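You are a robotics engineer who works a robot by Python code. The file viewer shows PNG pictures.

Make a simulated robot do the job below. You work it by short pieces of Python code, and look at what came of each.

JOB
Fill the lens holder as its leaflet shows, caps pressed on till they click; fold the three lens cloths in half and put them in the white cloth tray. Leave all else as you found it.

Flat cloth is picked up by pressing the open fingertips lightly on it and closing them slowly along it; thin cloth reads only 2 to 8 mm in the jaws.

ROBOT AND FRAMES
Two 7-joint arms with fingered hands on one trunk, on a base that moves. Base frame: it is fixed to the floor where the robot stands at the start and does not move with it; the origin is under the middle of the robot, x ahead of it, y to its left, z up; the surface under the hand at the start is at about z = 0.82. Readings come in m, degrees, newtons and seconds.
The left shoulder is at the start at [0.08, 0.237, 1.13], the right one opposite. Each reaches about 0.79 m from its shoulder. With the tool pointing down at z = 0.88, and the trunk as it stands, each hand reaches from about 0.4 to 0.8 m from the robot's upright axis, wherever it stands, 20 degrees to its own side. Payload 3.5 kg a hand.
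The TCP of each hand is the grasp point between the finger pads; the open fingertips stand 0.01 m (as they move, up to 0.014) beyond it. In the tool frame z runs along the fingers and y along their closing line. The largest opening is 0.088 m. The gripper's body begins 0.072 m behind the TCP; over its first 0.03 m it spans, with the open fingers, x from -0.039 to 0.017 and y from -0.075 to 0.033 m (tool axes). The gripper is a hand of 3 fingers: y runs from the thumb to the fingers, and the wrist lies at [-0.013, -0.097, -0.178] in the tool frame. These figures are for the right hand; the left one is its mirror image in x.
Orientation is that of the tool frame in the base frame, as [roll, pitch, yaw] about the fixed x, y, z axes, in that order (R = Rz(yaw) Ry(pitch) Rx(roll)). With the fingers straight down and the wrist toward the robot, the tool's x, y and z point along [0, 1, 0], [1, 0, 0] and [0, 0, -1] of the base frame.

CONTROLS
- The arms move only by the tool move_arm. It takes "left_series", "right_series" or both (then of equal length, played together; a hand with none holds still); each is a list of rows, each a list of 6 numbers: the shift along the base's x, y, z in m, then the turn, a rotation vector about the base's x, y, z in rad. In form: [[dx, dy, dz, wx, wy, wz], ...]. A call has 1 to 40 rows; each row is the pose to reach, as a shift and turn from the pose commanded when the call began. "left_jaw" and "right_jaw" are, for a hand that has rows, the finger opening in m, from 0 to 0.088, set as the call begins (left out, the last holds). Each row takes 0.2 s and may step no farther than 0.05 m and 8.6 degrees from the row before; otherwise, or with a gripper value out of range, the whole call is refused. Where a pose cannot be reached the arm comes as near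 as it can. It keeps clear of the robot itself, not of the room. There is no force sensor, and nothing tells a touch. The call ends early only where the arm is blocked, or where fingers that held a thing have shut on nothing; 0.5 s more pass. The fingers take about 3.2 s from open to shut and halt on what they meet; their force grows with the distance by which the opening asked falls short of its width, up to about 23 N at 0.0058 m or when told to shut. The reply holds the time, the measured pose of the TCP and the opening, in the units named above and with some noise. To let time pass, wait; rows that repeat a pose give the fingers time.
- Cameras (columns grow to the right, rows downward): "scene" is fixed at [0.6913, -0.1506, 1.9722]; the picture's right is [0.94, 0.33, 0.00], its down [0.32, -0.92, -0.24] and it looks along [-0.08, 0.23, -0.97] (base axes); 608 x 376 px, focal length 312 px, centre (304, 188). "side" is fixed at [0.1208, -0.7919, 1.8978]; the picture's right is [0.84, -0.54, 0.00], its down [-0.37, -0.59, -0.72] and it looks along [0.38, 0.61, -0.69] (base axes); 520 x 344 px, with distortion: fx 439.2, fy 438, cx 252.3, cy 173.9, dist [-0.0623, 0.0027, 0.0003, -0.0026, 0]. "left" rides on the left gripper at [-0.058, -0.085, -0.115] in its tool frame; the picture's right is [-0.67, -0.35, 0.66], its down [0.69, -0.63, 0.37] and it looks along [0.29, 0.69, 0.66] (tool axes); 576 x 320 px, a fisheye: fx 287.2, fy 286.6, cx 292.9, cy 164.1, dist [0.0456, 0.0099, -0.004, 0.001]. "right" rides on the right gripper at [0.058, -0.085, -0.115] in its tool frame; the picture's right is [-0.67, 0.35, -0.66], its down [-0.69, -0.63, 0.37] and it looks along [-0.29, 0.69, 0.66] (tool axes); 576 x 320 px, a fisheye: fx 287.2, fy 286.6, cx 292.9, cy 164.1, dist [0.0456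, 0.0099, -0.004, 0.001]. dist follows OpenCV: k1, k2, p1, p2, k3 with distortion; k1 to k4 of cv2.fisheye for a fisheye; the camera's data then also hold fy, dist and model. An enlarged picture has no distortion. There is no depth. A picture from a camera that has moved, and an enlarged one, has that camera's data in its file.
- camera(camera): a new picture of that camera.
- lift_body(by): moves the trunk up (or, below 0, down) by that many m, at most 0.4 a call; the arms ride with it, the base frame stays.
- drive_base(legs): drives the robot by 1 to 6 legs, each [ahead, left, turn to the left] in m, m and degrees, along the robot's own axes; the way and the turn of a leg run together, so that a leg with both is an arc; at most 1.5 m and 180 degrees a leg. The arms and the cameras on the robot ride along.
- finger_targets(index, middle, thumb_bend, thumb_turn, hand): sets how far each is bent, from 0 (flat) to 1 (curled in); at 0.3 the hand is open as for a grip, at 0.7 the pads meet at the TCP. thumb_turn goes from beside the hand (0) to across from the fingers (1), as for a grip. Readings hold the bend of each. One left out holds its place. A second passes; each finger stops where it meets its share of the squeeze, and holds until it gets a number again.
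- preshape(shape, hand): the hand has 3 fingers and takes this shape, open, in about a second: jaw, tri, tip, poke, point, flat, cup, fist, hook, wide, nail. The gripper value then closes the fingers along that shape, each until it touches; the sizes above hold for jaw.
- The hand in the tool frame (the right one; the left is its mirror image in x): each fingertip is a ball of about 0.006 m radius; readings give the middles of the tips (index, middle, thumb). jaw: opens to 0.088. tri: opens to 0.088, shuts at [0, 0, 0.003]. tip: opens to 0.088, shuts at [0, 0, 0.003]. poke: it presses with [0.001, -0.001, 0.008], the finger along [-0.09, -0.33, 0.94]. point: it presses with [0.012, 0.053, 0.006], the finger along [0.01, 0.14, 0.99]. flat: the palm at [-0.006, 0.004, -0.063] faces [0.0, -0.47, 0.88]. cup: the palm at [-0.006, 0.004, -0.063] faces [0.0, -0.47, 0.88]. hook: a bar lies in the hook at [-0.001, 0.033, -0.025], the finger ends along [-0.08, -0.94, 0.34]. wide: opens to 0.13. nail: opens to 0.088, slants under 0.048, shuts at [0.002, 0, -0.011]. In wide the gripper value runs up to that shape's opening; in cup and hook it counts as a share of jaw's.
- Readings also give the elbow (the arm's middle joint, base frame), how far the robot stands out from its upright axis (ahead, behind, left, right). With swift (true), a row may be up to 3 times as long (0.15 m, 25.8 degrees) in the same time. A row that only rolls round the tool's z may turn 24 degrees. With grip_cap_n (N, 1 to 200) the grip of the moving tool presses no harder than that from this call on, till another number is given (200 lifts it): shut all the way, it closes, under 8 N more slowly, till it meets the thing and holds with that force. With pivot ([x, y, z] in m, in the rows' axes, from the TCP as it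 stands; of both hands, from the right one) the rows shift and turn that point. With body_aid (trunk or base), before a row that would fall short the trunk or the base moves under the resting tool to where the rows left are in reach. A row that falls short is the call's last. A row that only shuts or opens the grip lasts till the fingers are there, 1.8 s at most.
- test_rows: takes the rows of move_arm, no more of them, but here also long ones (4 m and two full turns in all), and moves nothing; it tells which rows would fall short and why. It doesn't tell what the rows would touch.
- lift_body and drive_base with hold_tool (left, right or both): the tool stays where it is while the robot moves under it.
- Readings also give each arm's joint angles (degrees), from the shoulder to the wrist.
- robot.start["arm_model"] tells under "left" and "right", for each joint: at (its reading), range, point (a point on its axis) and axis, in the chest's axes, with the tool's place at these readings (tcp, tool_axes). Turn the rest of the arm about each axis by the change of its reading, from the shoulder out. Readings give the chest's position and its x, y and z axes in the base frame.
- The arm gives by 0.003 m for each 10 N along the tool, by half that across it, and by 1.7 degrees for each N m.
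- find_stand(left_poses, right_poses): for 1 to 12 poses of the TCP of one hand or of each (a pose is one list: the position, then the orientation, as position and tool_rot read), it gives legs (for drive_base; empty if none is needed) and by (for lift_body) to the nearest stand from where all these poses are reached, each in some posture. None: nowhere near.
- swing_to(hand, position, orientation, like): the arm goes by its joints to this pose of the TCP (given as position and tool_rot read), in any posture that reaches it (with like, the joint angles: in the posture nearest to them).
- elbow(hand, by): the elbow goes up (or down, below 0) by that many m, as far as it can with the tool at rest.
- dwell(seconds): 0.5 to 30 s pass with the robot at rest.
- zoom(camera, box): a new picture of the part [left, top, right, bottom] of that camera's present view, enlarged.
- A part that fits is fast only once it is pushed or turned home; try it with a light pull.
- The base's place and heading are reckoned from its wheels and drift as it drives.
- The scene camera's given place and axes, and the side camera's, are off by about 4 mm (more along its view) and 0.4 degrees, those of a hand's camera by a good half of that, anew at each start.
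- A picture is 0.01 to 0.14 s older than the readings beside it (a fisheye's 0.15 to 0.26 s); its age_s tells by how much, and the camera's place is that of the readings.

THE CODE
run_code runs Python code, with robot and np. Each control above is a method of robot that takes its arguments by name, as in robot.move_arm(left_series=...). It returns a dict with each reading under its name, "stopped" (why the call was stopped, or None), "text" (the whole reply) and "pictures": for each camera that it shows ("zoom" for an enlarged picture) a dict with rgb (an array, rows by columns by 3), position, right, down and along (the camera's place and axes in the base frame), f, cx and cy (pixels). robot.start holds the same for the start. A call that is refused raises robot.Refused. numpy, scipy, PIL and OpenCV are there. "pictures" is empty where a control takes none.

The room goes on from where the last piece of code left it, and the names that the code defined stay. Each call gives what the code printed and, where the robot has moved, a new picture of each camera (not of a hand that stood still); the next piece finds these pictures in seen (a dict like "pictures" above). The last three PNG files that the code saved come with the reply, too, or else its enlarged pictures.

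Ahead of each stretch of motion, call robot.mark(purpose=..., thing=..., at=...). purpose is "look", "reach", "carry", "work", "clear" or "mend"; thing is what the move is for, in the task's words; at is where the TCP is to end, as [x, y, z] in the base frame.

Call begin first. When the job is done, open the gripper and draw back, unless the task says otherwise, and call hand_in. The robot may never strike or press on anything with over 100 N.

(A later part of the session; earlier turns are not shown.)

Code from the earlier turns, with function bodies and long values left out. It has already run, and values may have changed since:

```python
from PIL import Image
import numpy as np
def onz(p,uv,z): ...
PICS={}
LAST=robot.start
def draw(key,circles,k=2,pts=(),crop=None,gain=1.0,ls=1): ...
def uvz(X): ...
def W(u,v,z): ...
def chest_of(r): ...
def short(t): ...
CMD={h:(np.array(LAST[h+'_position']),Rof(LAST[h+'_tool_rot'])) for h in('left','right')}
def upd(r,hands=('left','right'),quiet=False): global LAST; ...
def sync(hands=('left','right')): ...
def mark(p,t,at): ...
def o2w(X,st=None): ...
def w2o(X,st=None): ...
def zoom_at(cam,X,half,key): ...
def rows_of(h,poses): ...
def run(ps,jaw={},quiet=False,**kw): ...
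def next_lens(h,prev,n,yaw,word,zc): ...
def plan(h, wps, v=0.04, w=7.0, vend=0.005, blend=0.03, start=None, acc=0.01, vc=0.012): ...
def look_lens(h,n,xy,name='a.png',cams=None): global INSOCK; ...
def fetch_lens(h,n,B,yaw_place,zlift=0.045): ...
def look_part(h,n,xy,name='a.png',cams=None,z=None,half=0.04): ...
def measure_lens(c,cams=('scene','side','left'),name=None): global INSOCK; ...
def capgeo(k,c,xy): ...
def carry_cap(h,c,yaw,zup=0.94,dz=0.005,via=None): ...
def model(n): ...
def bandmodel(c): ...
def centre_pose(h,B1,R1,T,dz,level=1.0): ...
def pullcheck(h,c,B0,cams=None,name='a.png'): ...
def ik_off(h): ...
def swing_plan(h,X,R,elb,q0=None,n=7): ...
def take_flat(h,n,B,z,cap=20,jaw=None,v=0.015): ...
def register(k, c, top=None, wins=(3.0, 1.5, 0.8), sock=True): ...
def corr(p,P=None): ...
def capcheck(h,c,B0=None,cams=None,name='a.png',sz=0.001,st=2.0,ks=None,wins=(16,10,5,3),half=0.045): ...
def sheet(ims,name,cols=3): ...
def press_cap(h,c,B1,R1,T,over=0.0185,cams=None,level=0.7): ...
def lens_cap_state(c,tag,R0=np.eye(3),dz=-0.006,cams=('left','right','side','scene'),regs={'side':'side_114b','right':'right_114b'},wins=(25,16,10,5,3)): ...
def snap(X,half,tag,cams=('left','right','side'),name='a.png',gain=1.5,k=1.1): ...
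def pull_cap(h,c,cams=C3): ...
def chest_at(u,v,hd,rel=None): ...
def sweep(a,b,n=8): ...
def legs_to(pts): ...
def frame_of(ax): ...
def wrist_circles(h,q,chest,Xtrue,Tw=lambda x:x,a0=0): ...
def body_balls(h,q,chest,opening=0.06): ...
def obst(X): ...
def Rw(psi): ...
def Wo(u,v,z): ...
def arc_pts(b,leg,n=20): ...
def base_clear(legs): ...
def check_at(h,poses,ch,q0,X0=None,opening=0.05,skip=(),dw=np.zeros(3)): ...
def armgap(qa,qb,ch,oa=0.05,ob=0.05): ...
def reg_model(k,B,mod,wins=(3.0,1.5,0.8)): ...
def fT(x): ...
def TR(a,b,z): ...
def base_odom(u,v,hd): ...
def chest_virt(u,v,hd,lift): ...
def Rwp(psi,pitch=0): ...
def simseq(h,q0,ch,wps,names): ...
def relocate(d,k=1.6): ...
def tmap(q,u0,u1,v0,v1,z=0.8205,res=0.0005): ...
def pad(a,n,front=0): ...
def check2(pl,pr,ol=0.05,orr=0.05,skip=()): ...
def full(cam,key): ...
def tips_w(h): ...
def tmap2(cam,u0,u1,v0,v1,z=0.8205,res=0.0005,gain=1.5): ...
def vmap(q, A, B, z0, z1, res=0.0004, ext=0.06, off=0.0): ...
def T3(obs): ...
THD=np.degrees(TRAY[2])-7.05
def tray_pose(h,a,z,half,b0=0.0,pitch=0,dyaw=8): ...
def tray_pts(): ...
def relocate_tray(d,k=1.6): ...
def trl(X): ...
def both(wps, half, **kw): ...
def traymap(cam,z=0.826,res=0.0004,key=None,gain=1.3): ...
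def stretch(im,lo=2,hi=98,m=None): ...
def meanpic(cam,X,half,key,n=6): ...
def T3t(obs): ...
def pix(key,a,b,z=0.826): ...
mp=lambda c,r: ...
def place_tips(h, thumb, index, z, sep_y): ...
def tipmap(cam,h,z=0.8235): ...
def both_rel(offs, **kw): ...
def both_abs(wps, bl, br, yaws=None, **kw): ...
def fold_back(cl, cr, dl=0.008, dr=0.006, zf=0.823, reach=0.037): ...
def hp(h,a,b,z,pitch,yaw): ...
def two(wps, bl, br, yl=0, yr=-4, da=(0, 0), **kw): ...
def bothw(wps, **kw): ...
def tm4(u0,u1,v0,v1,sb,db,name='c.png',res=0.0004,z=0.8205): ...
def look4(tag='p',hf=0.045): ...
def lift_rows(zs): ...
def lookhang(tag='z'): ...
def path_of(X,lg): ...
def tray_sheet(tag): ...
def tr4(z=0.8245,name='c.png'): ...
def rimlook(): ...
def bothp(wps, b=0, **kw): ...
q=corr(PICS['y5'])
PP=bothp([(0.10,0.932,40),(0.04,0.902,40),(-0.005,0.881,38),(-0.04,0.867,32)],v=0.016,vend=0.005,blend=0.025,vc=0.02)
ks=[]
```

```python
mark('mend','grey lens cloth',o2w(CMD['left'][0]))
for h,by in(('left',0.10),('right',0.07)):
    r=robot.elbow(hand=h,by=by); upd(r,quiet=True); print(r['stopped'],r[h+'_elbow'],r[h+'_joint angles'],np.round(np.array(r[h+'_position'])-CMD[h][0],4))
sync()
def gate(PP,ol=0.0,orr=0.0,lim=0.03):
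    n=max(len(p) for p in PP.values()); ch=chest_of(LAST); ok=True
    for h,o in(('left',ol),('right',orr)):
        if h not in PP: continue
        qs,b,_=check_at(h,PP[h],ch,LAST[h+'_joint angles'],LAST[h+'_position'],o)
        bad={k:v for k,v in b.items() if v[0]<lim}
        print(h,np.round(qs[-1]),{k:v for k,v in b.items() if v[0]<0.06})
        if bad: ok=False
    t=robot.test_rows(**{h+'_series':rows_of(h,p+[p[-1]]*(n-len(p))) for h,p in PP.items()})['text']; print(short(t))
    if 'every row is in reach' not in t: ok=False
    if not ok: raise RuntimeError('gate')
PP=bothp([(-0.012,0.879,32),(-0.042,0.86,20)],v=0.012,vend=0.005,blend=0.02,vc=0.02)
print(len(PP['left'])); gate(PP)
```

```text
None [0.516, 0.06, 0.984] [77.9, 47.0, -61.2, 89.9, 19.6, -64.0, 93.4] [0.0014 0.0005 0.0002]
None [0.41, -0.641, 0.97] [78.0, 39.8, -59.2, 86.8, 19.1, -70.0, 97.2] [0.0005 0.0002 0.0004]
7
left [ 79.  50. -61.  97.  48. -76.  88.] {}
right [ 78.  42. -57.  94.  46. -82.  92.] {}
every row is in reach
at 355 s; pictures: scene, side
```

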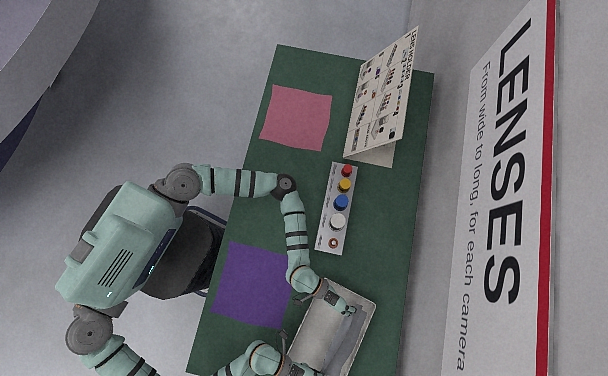

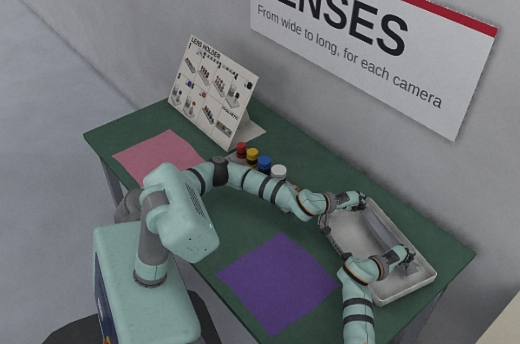

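```python
mark('carry','grey lens cloth',o2w(PP['right'][-1][0]))
run({h:PP[h]+[PP[h][-1]] for h in PP})
tr4()
```

```text
left t 357.4 pos [ 0.7856 -0.2333  0.8607] off mm [-0.   0.4  0.3] deg [ 0.2 -0.1  0. ] open 0.0024 elbow [0.515, 0.073, 1.0] q [ 80.  50. -62.  97.  48. -76.  89.]
right t 357.4 pos [ 0.7529 -0.4443  0.8593] off mm [-0.2 -0.1 -0.3] deg [-0.2 -0.   0. ] open 0.0035 elbow [0.406, -0.652, 0.978] q [ 78.  42. -58.  94.  46. -82.  92.]
chest [0.1429, -0.2538, 1.0569] [0.09, -0.2448, -9.4]
at 357 s; pictures: scene, right, left, side, c.png
```

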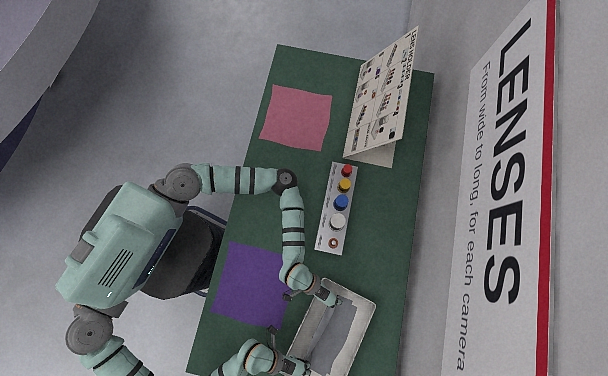

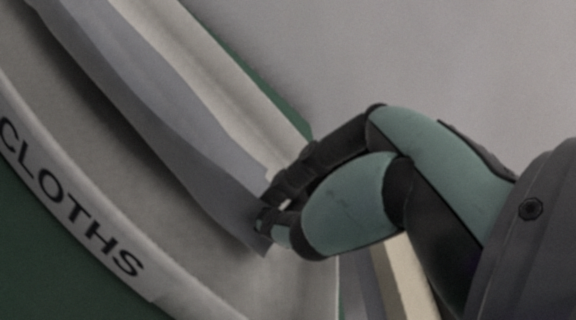

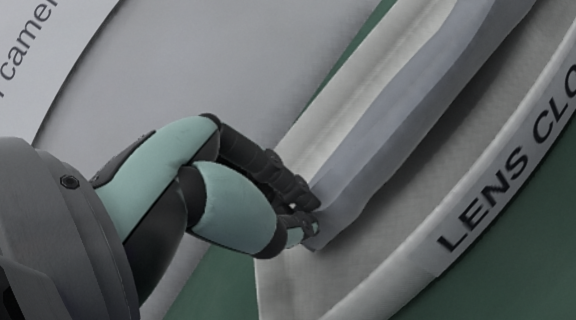

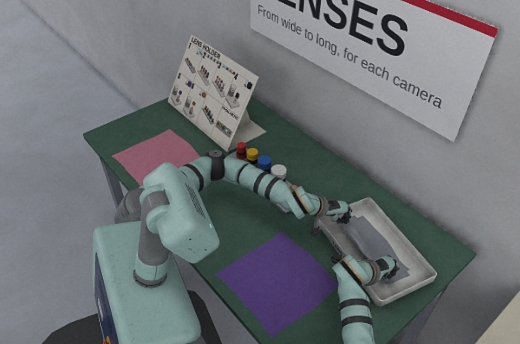

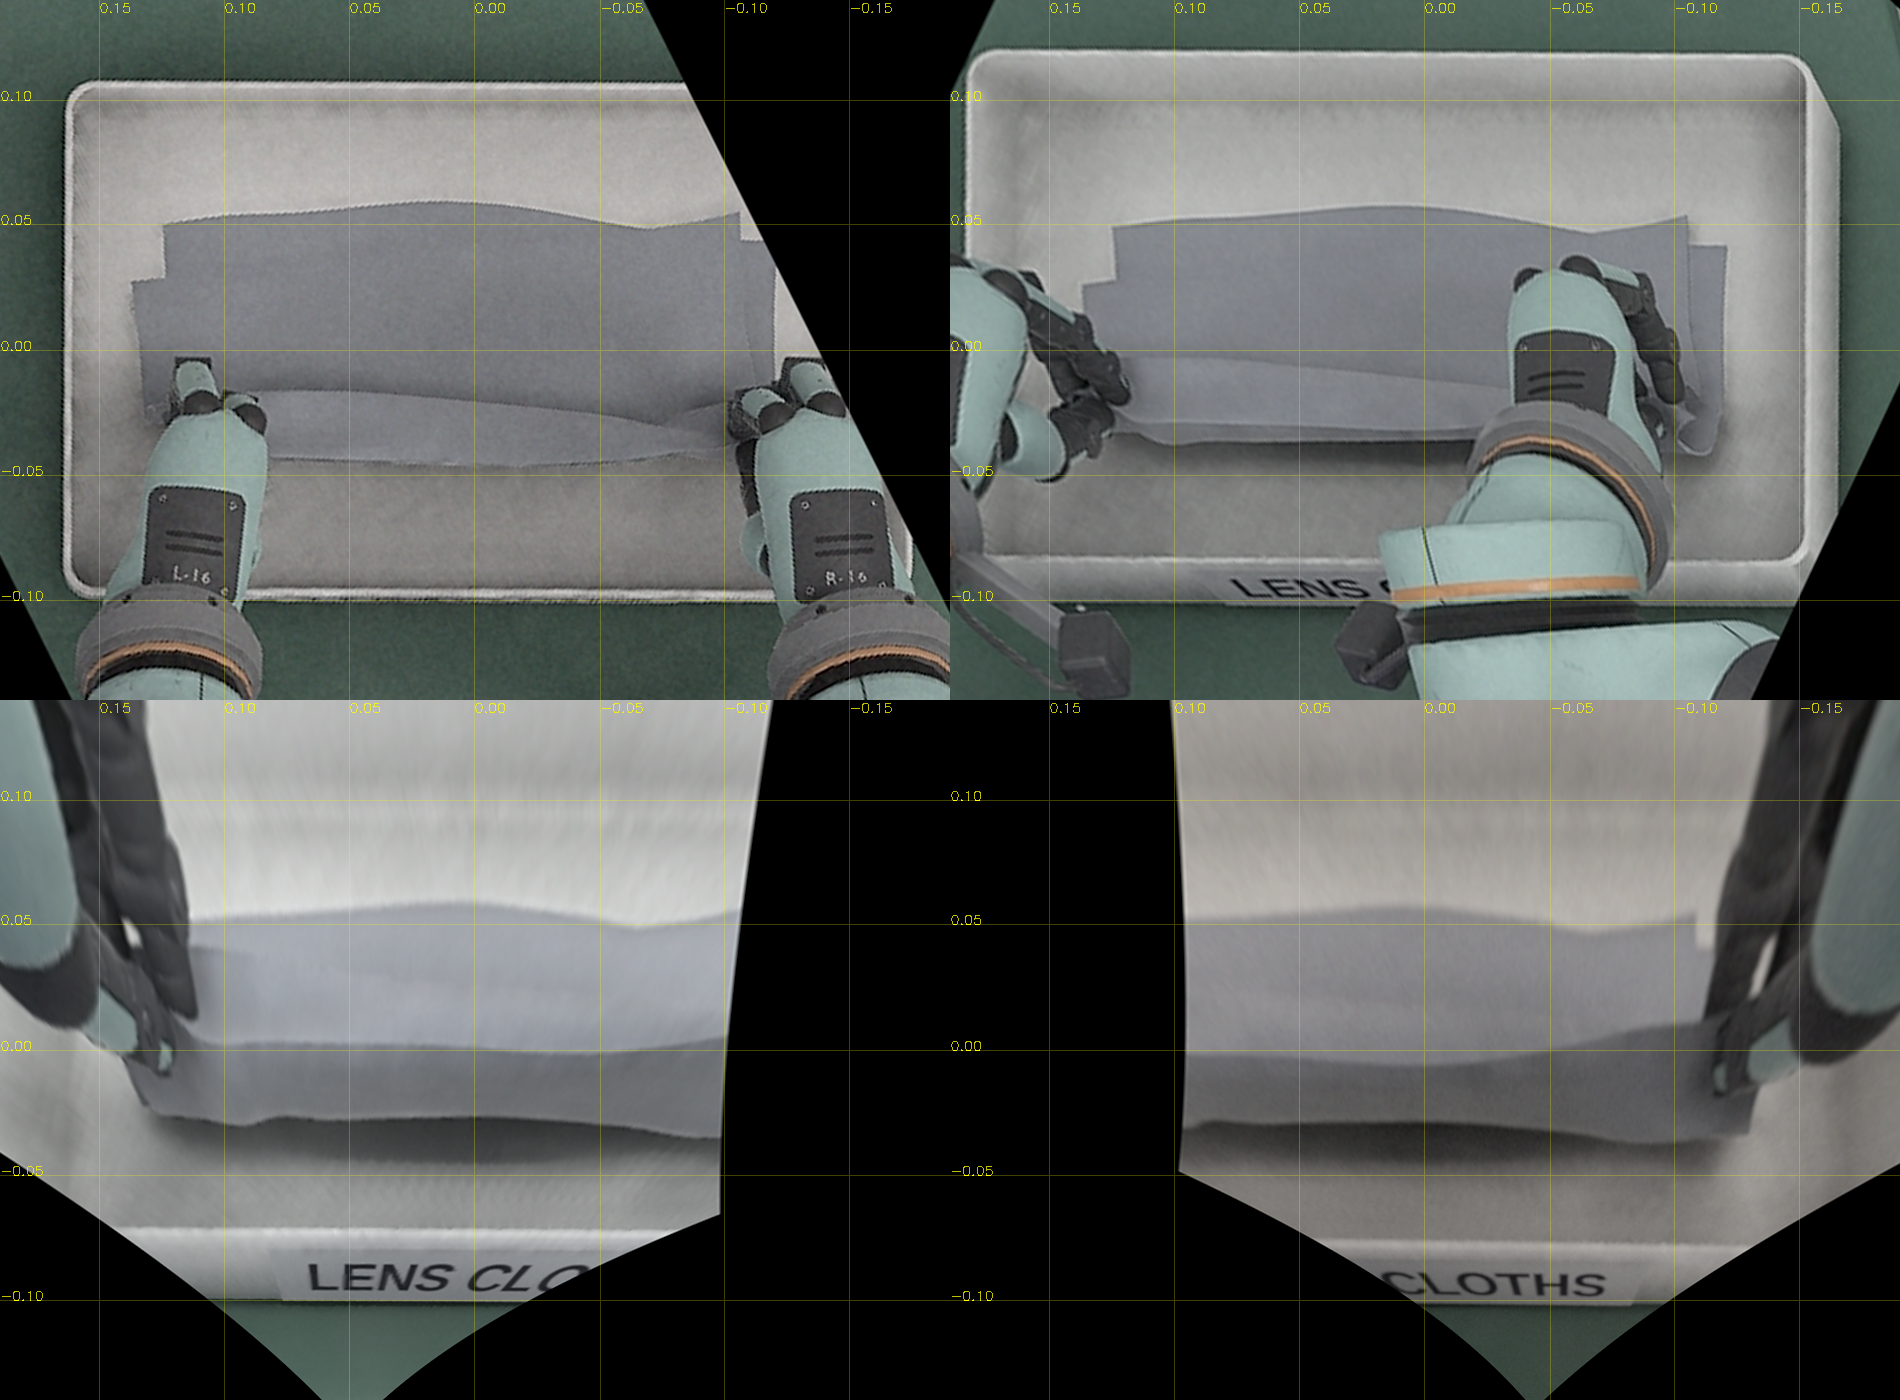

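```python
PP=bothp([(-0.049,0.844,5)],v=0.006,vend=0.004,w=3.0)
print(len(PP['left'])); gate(PP)
mark('carry','grey lens cloth',o2w(PP['right'][-1][0]))
run({h:PP[h]+[PP[h][-1]] for h in PP})
ks=[]
for cam,X,hf in (('side',TR(-0.03,0.11,0.84),0.06),('side',TR(-0.03,-0.11,0.84),0.06),('scene',TR(0.0,0.0,0.83),0.12),('left',TR(-0.05,0.10,0.84),0.06),('right',TR(-0.05,-0.10,0.84),0.06)):
    kk='y%d'%len(ks)
    if zoom_at(cam,X,hf,kk) is not None: ks.append(kk)
sheet([draw(k,[],gain=1.4,k=1.0) for k in ks],'a.png',3)
```

```text
6
left [ 84.  48. -63.  88.  68. -79.  80.] {}
right [ 82.  40. -57.  85.  66. -86.  84.] {}
every row is in reach
left t 359.3 pos [ 0.7778 -0.2328  0.845 ] off mm [-0.9 -0.1  0.6] deg [-0.2 -0.1 -0.1] open 0.0024 elbow [0.523, 0.056, 1.013] q [ 84.  48. -62.  88.  68. -79.  80.]
right t 359.3 pos [ 0.746  -0.443   0.8436] off mm [-0.3  0.1  0. ] deg [-0.2 -0.   0.1] open 0.0035 elbow [0.419, -0.637, 0.99] q [ 82.  40. -57.  85.  65. -86.  84.]
chest [0.1429, -0.2538, 1.0569] [0.09, -0.2448, -9.4]
at 359 s; pictures: scene, right, left, side, a.png
```

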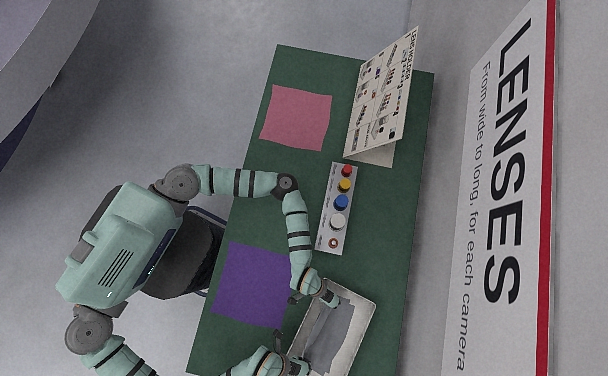

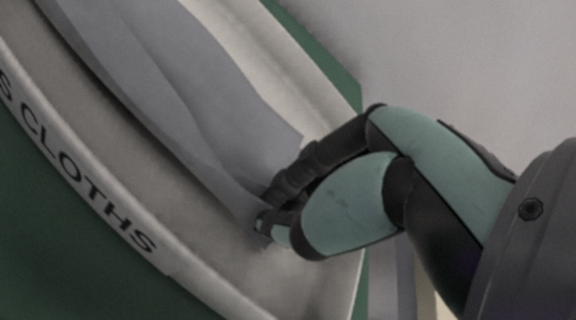

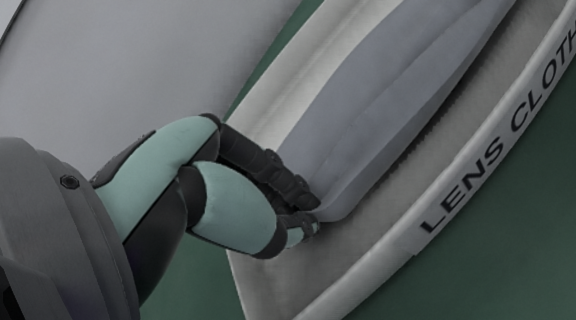

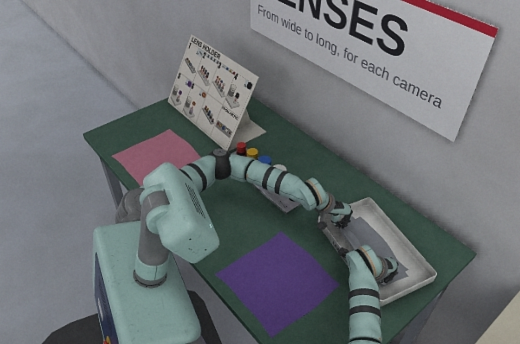

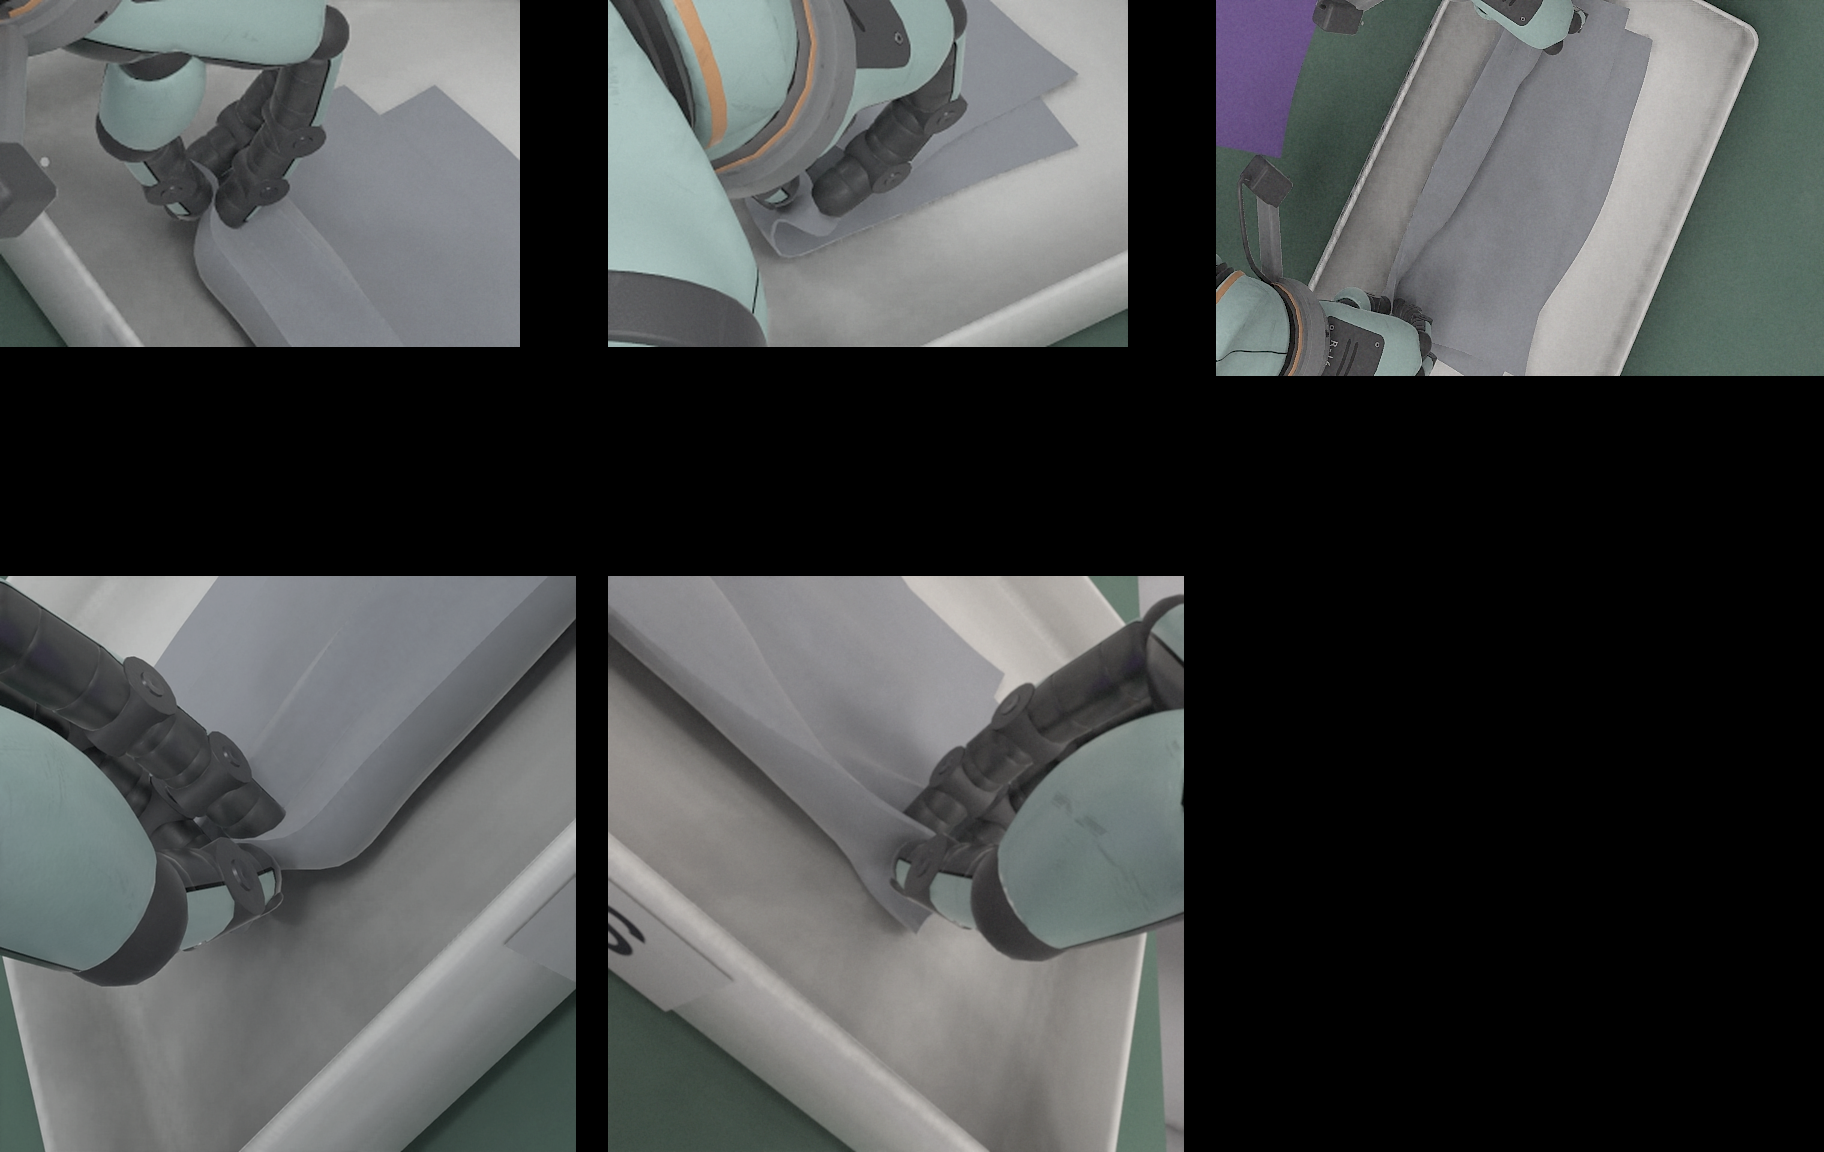

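```python
ch=chest_of(LAST)
def pick_path(h,u,v,yw,zs=(0.87,)):
    X=trl(o2w(CMD[h][0]))
    return plan(h,[(w2o(TR(X[0]-0.012,X[1],0.875)),None),(w2o(TR(X[0]-0.05,X[1],0.90)),None),(Wo(u+0.02,v,0.895),Rwp(yw))]+[(Wo(u,v,z),Rwp(yw)) for z in zs],v=0.03,vend=0.006,blend=0.025,vc=0.015)
for yl,yr in((-4,4),(-10,-4),(-14,-10)):
    PP={'left':pick_path('left',0.509,-0.212,yl,(0.86,0.828)),'right':pick_path('right',0.509,-0.428,yr,(0.86,0.828))}
    ql,qr=check2(PP['left'],PP['right'],0.041,0.041)
im=[]
for cam in('scene','side'):
    zoom_at(cam,W(0.51,-0.32,0.82),0.2,'tm_'+cam); t=tmap(corr(PICS['tm_'+cam]),0.35,0.67,-0.48,-0.16,0.8205,0.0004); im.append((255*(t/255.)**(1/1.4)).astype(np.uint8))
Image.fromarray(np.hstack(im)).save('c.png')
print(np.array(robot.start['arm_model']['left'][3]['range']) if isinstance(robot.start['arm_model']['left'],list) else robot.start['arm_model']['left'].keys())
```

```text
left end [  86.   64.  -80.  144.   87. -125.  160.] {'table': (0.048, 'palm', 16)}
right end [  76.   49.  -63.  133.   75. -108.  110.] {'table': (0.052, 'palm', 14)}
max j4 144.0 134.0 max j7 160.0 112.0 gap (0.057, 'cam', 'cam', 7)
left hand would fall short: row 11, 12, 13, 14, 15, 16, 17 (row 11: joint 4 at its end (1 is at the shoulder); short by 0.009 m and 1.0 degrees; the last pose is in reach with the trunk moved by 0.05 m; with body_aid the robot looks for a place from which the rows are in reach)
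left end [  81.   66.  -75.  144.   82. -120.  149.] {'table': (0.046, 'palm', 16)}
right end [  79.   48.  -66.  133.   78. -115.  124.] {'table': (0.052, 'palm', 14)}
max j4 144.0 133.0 max j7 149.0 125.0 gap (0.051, 'cam', 'cam', 7)
left hand would fall short: row 11, 12, 13, 14, 15, 16, 17 (row 11: joint 4 at its end (1 is at the shoulder); short by 0.01 m and 1.0 degrees; the last pose is in reach with the trunk moved by 0.05 m; with body_aid the robot looks for a place from which the rows are in reach)
left end [  78.   68.  -72.  144.   79. -116.  141.] {'table': (0.045, 'palm', 16)}
right end [  82.   46.  -69.  132.   82. -120.  134.] {'table': (0.052, 'palm', 14)}
max j4 144.0 133.0 max j7 141.0 135.0 gap (0.046, 'cam', 'cam', 8)
left hand would fall short: row 11, 12, 13, 14, 15, 16, 17 (row 11: joint 4 at its end (1 is at the shoulder); short by 0.01 m and 0.0 degrees; the last pose is in reach with the trunk moved by 0.05 m; with body_aid the robot looks for a place from which the rows are in reach)
dict_keys(['at', 'range', 'point', 'axis', 'slides', 'tcp', 'tool_axes'])
at 359 s; pictures: scene, side, c.png
```

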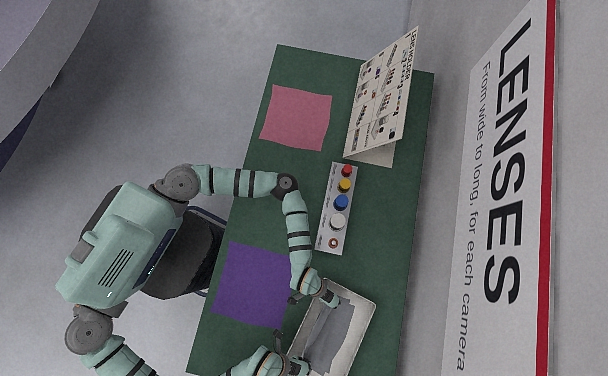

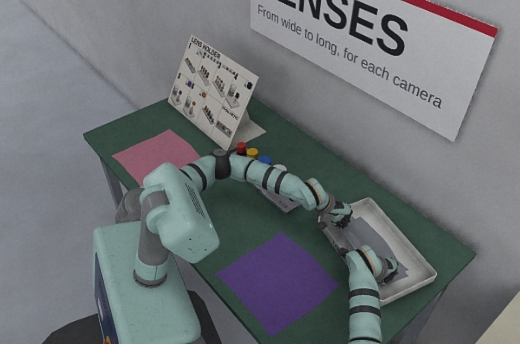

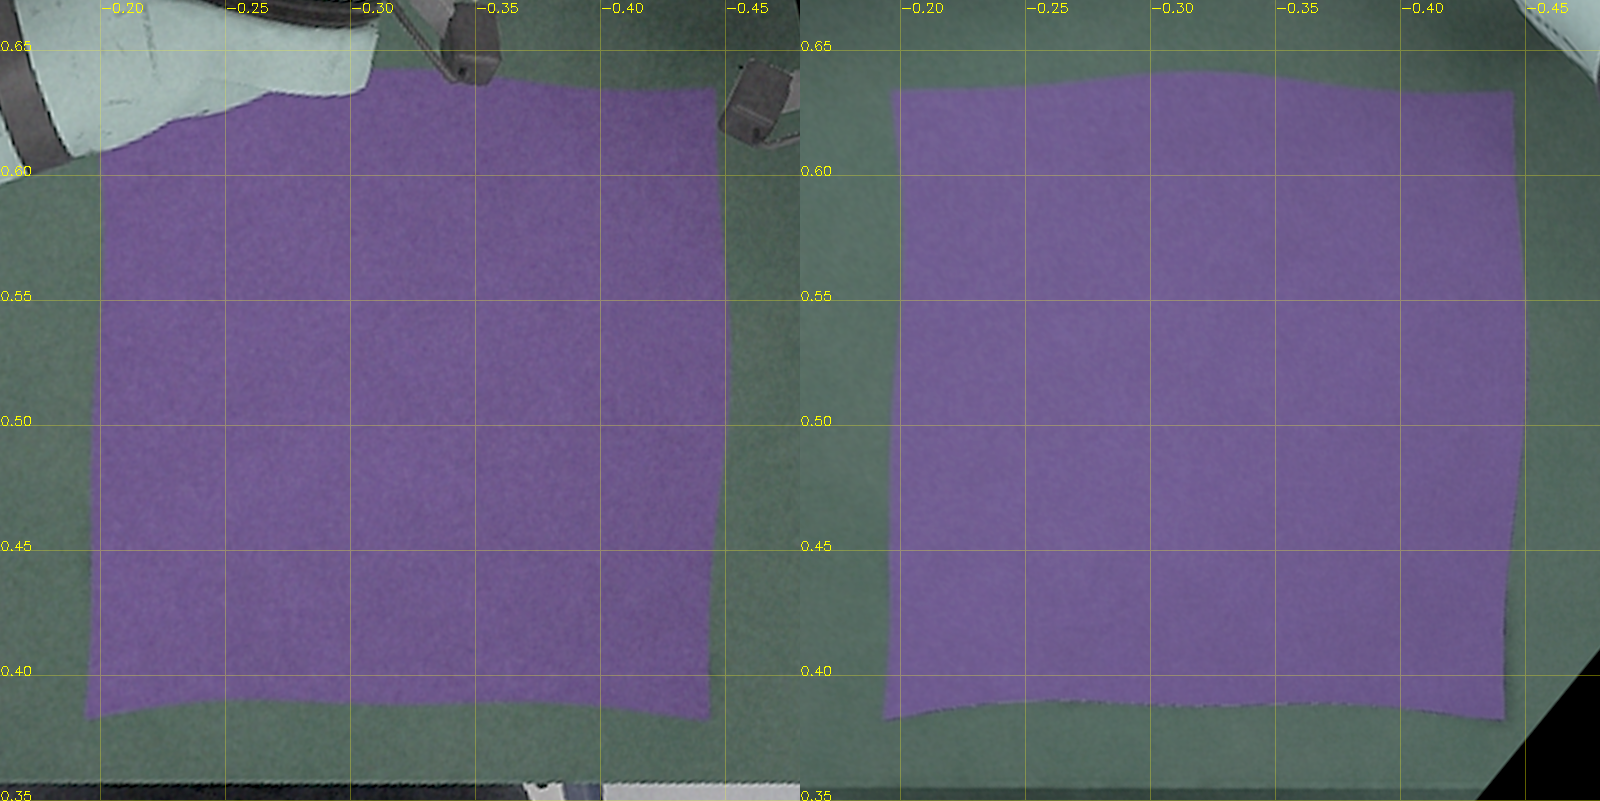

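```python
print(chest_of(LAST)[0],chest_virt(0.093,-0.2595,-14.2,-0.06)[0])
print(robot.start['arm_model']['left']['range'])
for lf in(0.0,0.02):
    chv=chest_virt(0.093,-0.2595,-14.2,lf); print('lift',lf,np.round(chv[0],3))
    for h,v,yw,b in(('left',-0.212,-8,0.108),('right',-0.428,0,-0.108)):
        yl=yw
        simseq(h,LAST[h+'_joint angles'],chv,[[(Wo(0.53,v,0.90),Rwp(yw))],[(Wo(0.509,v,0.828),Rwp(yw))],[(Wo(0.515,v,0.98),Rwp(yw))],[(w2o(TR(0.06,b,0.985)),Rwp(THD+yw,40))],[(w2o(TR(0.06,b,0.94)),Rwp(THD+yw,40))],[(w2o(TR(0.0,b,0.895)),Rwp(THD+yw,35))],[(w2o(TR(-0.045,b,0.85)),Rwp(THD+yw,10))]],['pre','pinch','lift','far','land','mid','end'])
```

```text
[ 0.1429 -0.2538  1.0569] [ 0.1443 -0.2518  1.0579]
[[-66.0, 170.0], [-23.0, 147.0], [-147.0, 147.0], [2.0, 144.0], [-164.0, 164.0], [-164.0, 164.0], [-172.0, 172.0]]
lift 0.0 [ 0.113 -0.247  1.125]
   pre      [  75   63  -71  140   79 -112  136] L 0.257 err 0.000 step 7 elbow [0.49 0.1  1.1 ]
   pinch    [  65   58  -78  138   63 -112  138] L 0.265 err 0.000 step 3 elbow [0.48 0.09 1.05]
   lift     [  88   67  -66  144   99 -117  140] L 0.238 err 0.000 step 6 elbow [0.49 0.09 1.16]
   far      [ 81  37 -64  62  19 -39  84] L 0.533 err 0.000 step 9 elbow [ 0.52 -0.04  1.08]
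   land     [ 77  33 -63  58  10 -35  88] L 0.542 err 0.000 step 2 elbow [ 0.52 -0.05  1.05]
   mid      [ 69  39 -63  76  14 -47  91] L 0.499 err 0.000 step 4 elbow [ 0.51 -0.01  1.03]
   end      [ 77  40 -70  74  55 -58  74] L 0.503 err 0.000 step 7 elbow [ 0.52 -0.01  1.06]
   pre      [  72   46  -63  122   73 -102  105] L 0.335 err 0.000 step 6 elbow [ 0.32 -0.71  1.05]
   pinch    [ 63  45 -68 122  59 -98 105] L 0.335 err 0.000 step 3 elbow [ 0.3  -0.71  1.01]
   lift     [  83   50  -58  127   90 -110  111] L 0.316 err 0.000 step 5 elbow [ 0.33 -0.71  1.11]
   far      [ 81  30 -60  60  17 -52  90] L 0.538 err 0.000 step 8 elbow [ 0.38 -0.63  1.07]
   land     [ 78  28 -61  56   9 -48  94] L 0.546 err 0.000 step 2 elbow [ 0.38 -0.62  1.04]
   mid      [ 69  33 -60  74  14 -61  96] L 0.505 err 0.000 step 4 elbow [ 0.35 -0.65  1.01]
   end      [ 72  33 -60  73  49 -72  81] L 0.508 err 0.000 step 6 elbow [ 0.36 -0.65  1.03]
lift 0.02 [ 0.103 -0.245  1.147]
   pre      [  70   61  -72  136   73 -109  133] L 0.273 err 0.000 step 7 elbow [0.48 0.1  1.11]
   pinch    [  60   56  -79  133   58 -107  135] L 0.286 err 0.000 step 3 elbow [0.47 0.09 1.06]
   lift     [  81   65  -67  142   93 -116  138] L 0.248 err 0.000 step 5 elbow [0.48 0.09 1.17]
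   far      [ 79  33 -66  55  14 -34  87] L 0.548 err 0.000 step 8 elbow [ 0.51 -0.05  1.09]
   land     [ 75  29 -64  49   4 -29  91] L 0.558 err 0.000 step 3 elbow [ 0.5  -0.07  1.07]
   mid      [ 67  35 -64  69   9 -43  92] L 0.517 err 0.000 step 4 elbow [ 0.49 -0.02  1.04]
   end      [ 75  37 -74  68  53 -52  73] L 0.519 err 0.000 step 7 elbow [ 0.51 -0.03  1.08]
   pre      [ 68  45 -64 119  69 -98 102] L 0.349 err 0.000 step 5 elbow [ 0.31 -0.7   1.06]
   pinch    [ 60  43 -69 118  55 -93 101] L 0.353 err 0.000 step 3 elbow [ 0.29 -0.7   1.02]
   lift     [  78   49  -60  124   85 -107  108] L 0.325 err 0.000 step 4 elbow [ 0.32 -0.71  1.12]
   far      [ 79  26 -62  52  12 -47  91] L 0.552 err 0.000 step 7 elbow [ 0.37 -0.61  1.08]
   land     [ 76  23 -63  46   4 -42  96] L 0.562 err 0.000 step 2 elbow [ 0.37 -0.6   1.06]
   mid      [ 67  29 -62  67  10 -56  97] L 0.522 err 0.000 step 5 elbow [ 0.34 -0.63  1.03]
   end      [ 70  30 -62  66  47 -66  79] L 0.524 err 0.000 step 6 elbow [ 0.35 -0.63  1.04]
at 359 s; pictures: none, as the robot has not moved
```

```python
mark('clear','grey lens cloth',TR(-0.049,-0.106,0.92))
run({h:[CMD[h]]*2 for h in('left','right')},{'left':0.024,'right':0.024})
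r=robot.lift_body(by=0.075); upd(r,quiet=True); sync(); upd(r); print(r['stopped'])
for h in('left','right'): print(h,np.round(trl(o2w(CMD[h][0])),4))
tr4()
```

```text
left t 360.6 pos [ 0.7779 -0.2328  0.8449] off mm [-0.8 -0.1  0.5] deg [-0.2 -0.1 -0.1] open 0.0245 elbow [0.523, 0.056, 1.013] q [ 84.  48. -62.  88.  68. -79.  80.]
right t 360.6 pos [ 0.7461 -0.443   0.8436] off mm [-0.2  0.1  0. ] deg [-0.2 -0.1  0.1] open 0.0245 elbow [0.419, -0.637, 0.99] q [ 82.  40. -57.  85.  65. -86.  84.]
chest [0.143, -0.2538, 1.0569] [0.0901, -0.2448, -9.4]
left t 362.1 pos [ 0.7795 -0.233   0.9175] off mm [0. 0. 0.] deg [0. 0. 0.] open 0.0245 elbow [0.486, 0.023, 1.046] q [ 70.  35. -45.  76.  60. -83.  66.]
right t 362.1 pos [ 0.7467 -0.443   0.9166] off mm [0. 0. 0.] deg [0. 0. 0.] open 0.0245 elbow [0.389, -0.588, 1.027] q [ 69.  26. -39.  73.  54. -88.  69.]
chest [0.1116, -0.2486, 1.1388] [0.09, -0.2448, -9.4]
None
left [-0.048   0.1063  0.9175]
right [-0.0487 -0.1063  0.9166]
at 362 s; pictures: scene, right, left, side, c.png
```

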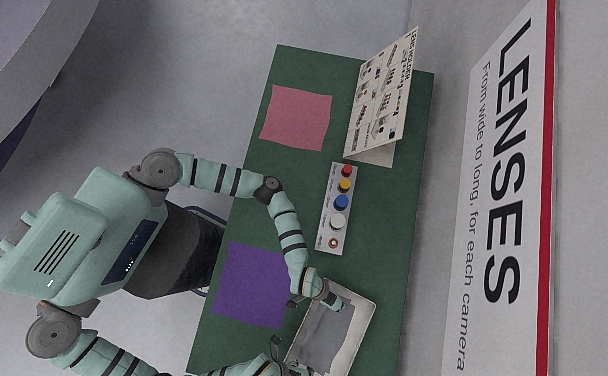

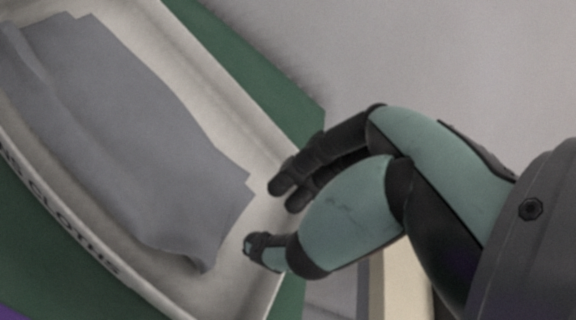

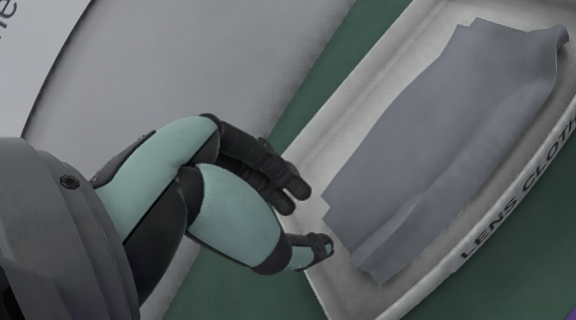

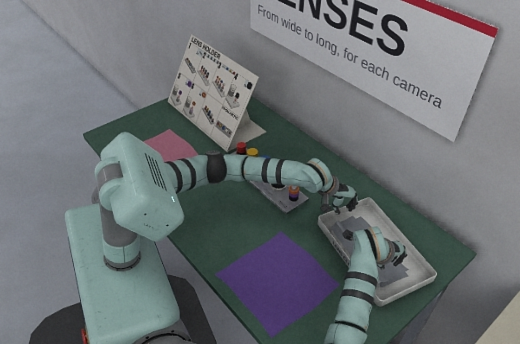

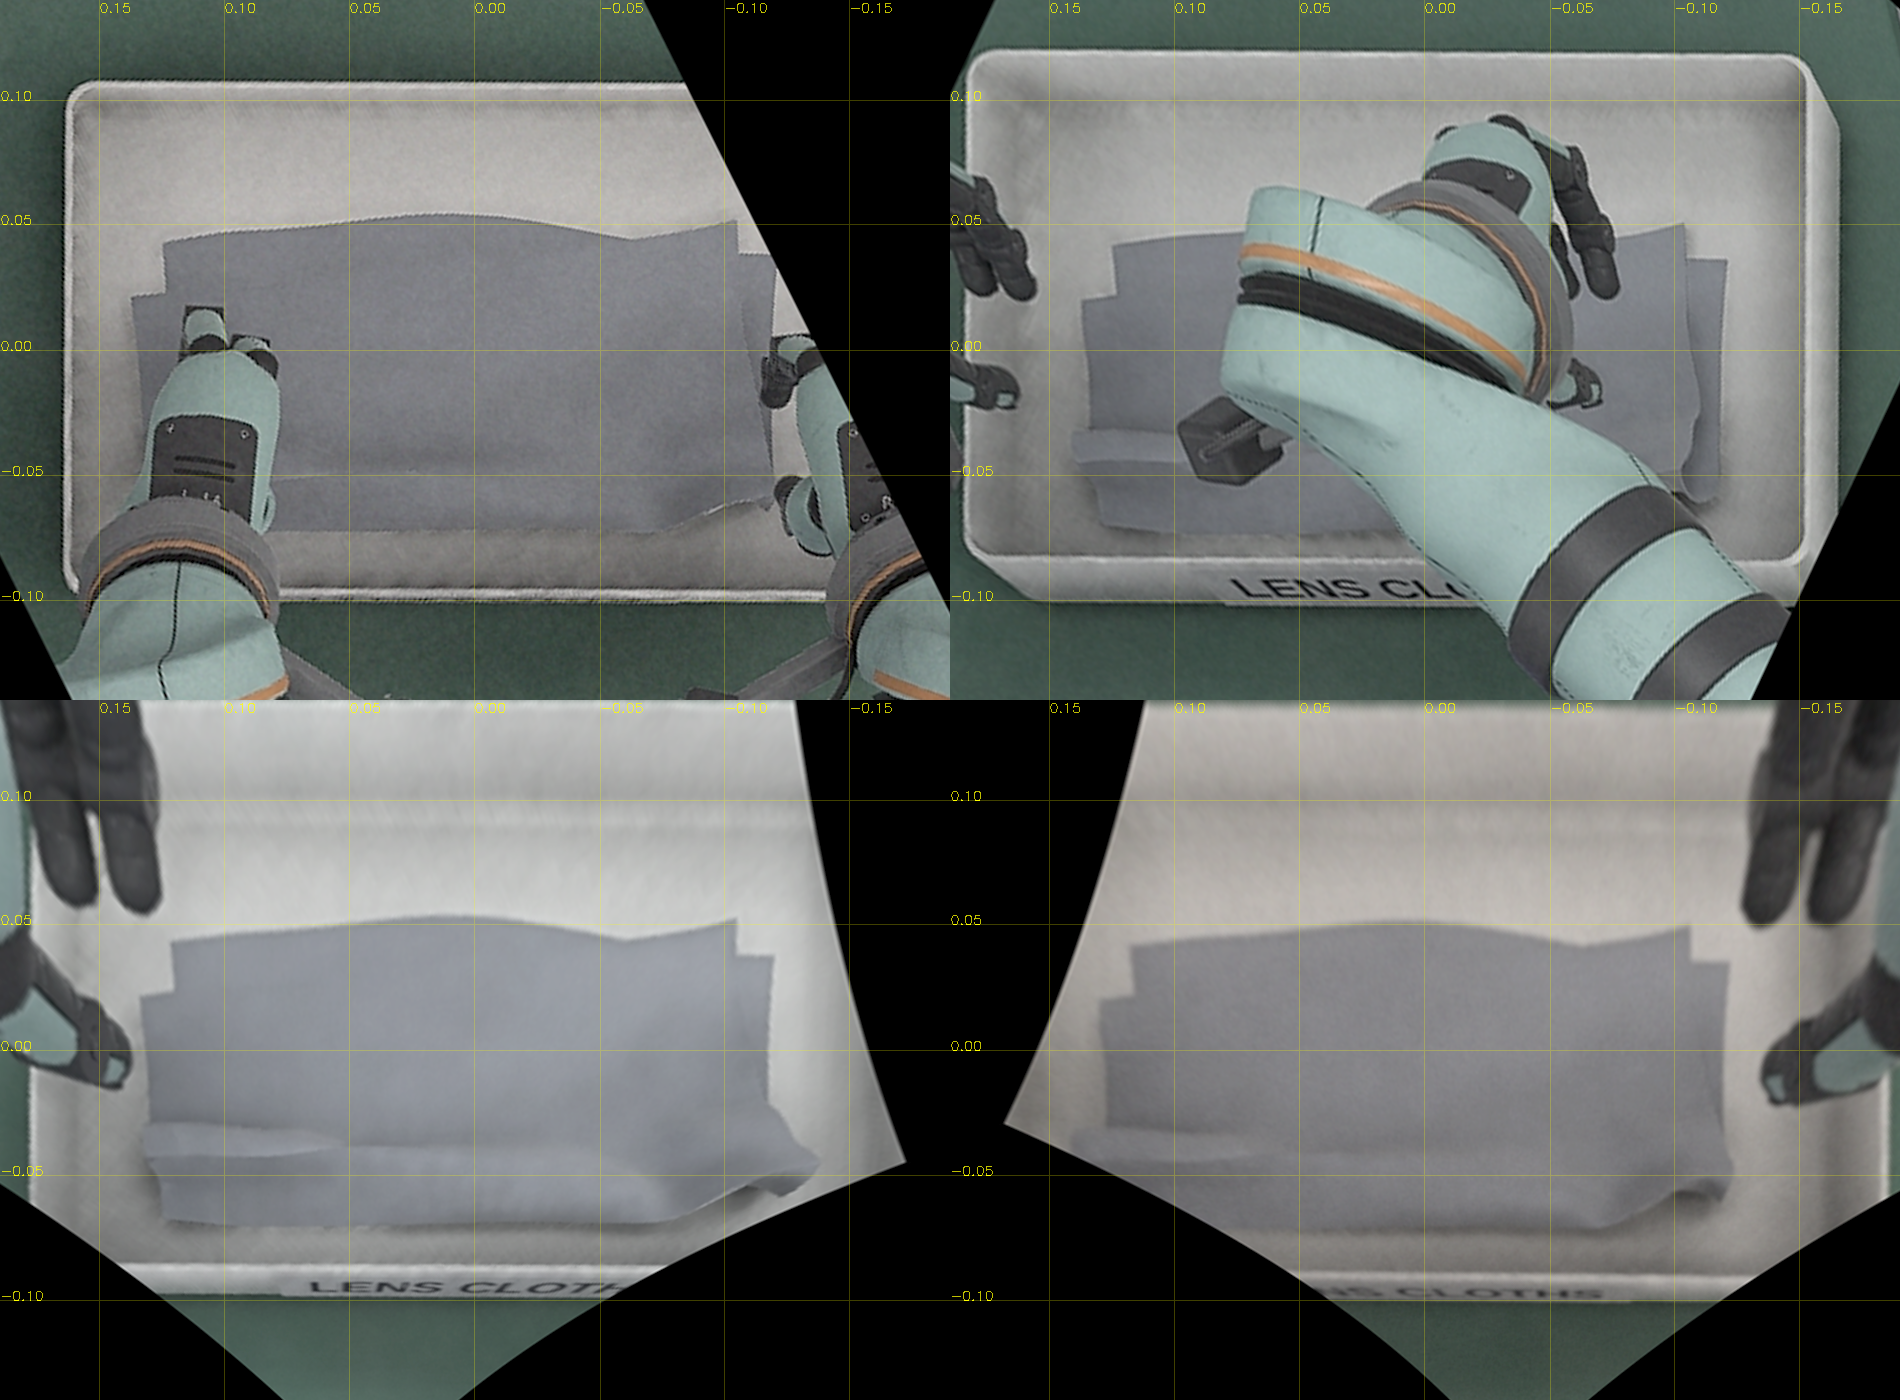

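```python
PP={}
for h,v,yw in(('left',-0.215,-6),('right',-0.434,2)):
    PP[h]=plan(h,[(Wo(0.56,v-0.02,0.905),Rwp(yw-2)),(Wo(0.51,v,0.875),Rwp(yw))],v=0.03,vend=0.006,blend=0.04,vc=0.02)
gate(PP,0.041,0.041); ql,qr=check2(PP['left'],PP['right'],0.041,0.041)
mark('reach','purple lens cloth',W(0.509,-0.434,0.828))
run({h:PP[h]+[PP[h][-1]] for h in PP},{'left':0.041,'right':0.041})
tm4(0.35,0.67,-0.50,-0.14,0,0)
```

```text
left [  49.   51.  -54.  141.   77. -134.  138.] {}
right [  48.   34.  -44.  124.   65. -115.   91.] {}
every row is in reach
left end [  49.   51.  -54.  141.   77. -134.  138.] {}
right end [  48.   34.  -44.  124.   65. -115.   91.] {}
max j4 141.0 124.0 max j7 138.0 91.0 gap (0.06, 'cam', 'cam', 0)
every row is in reach
left t 365.5 pos [ 0.5025 -0.1596  0.8774] off mm [-1.7  0.9  2.4] deg [ 0.2 -0.2 -0.4] open 0.0399 elbow [0.418, 0.135, 0.998] q [  48.   51.  -53.  141.   76. -135.  137.]
right t 365.5 pos [ 0.5244 -0.3787  0.8768] off mm [-0.9 -0.2  1.8] deg [-0.1 -0.2 -0.1] open 0.0403 elbow [0.305, -0.64, 0.948] q [  48.   33.  -44.  124.   64. -116.   91.]
chest [0.1096, -0.2481, 1.1388] [0.0901, -0.2448, -9.4]
(1800, 1602)
at 365 s; pictures: scene, right, left, side, c.png
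```

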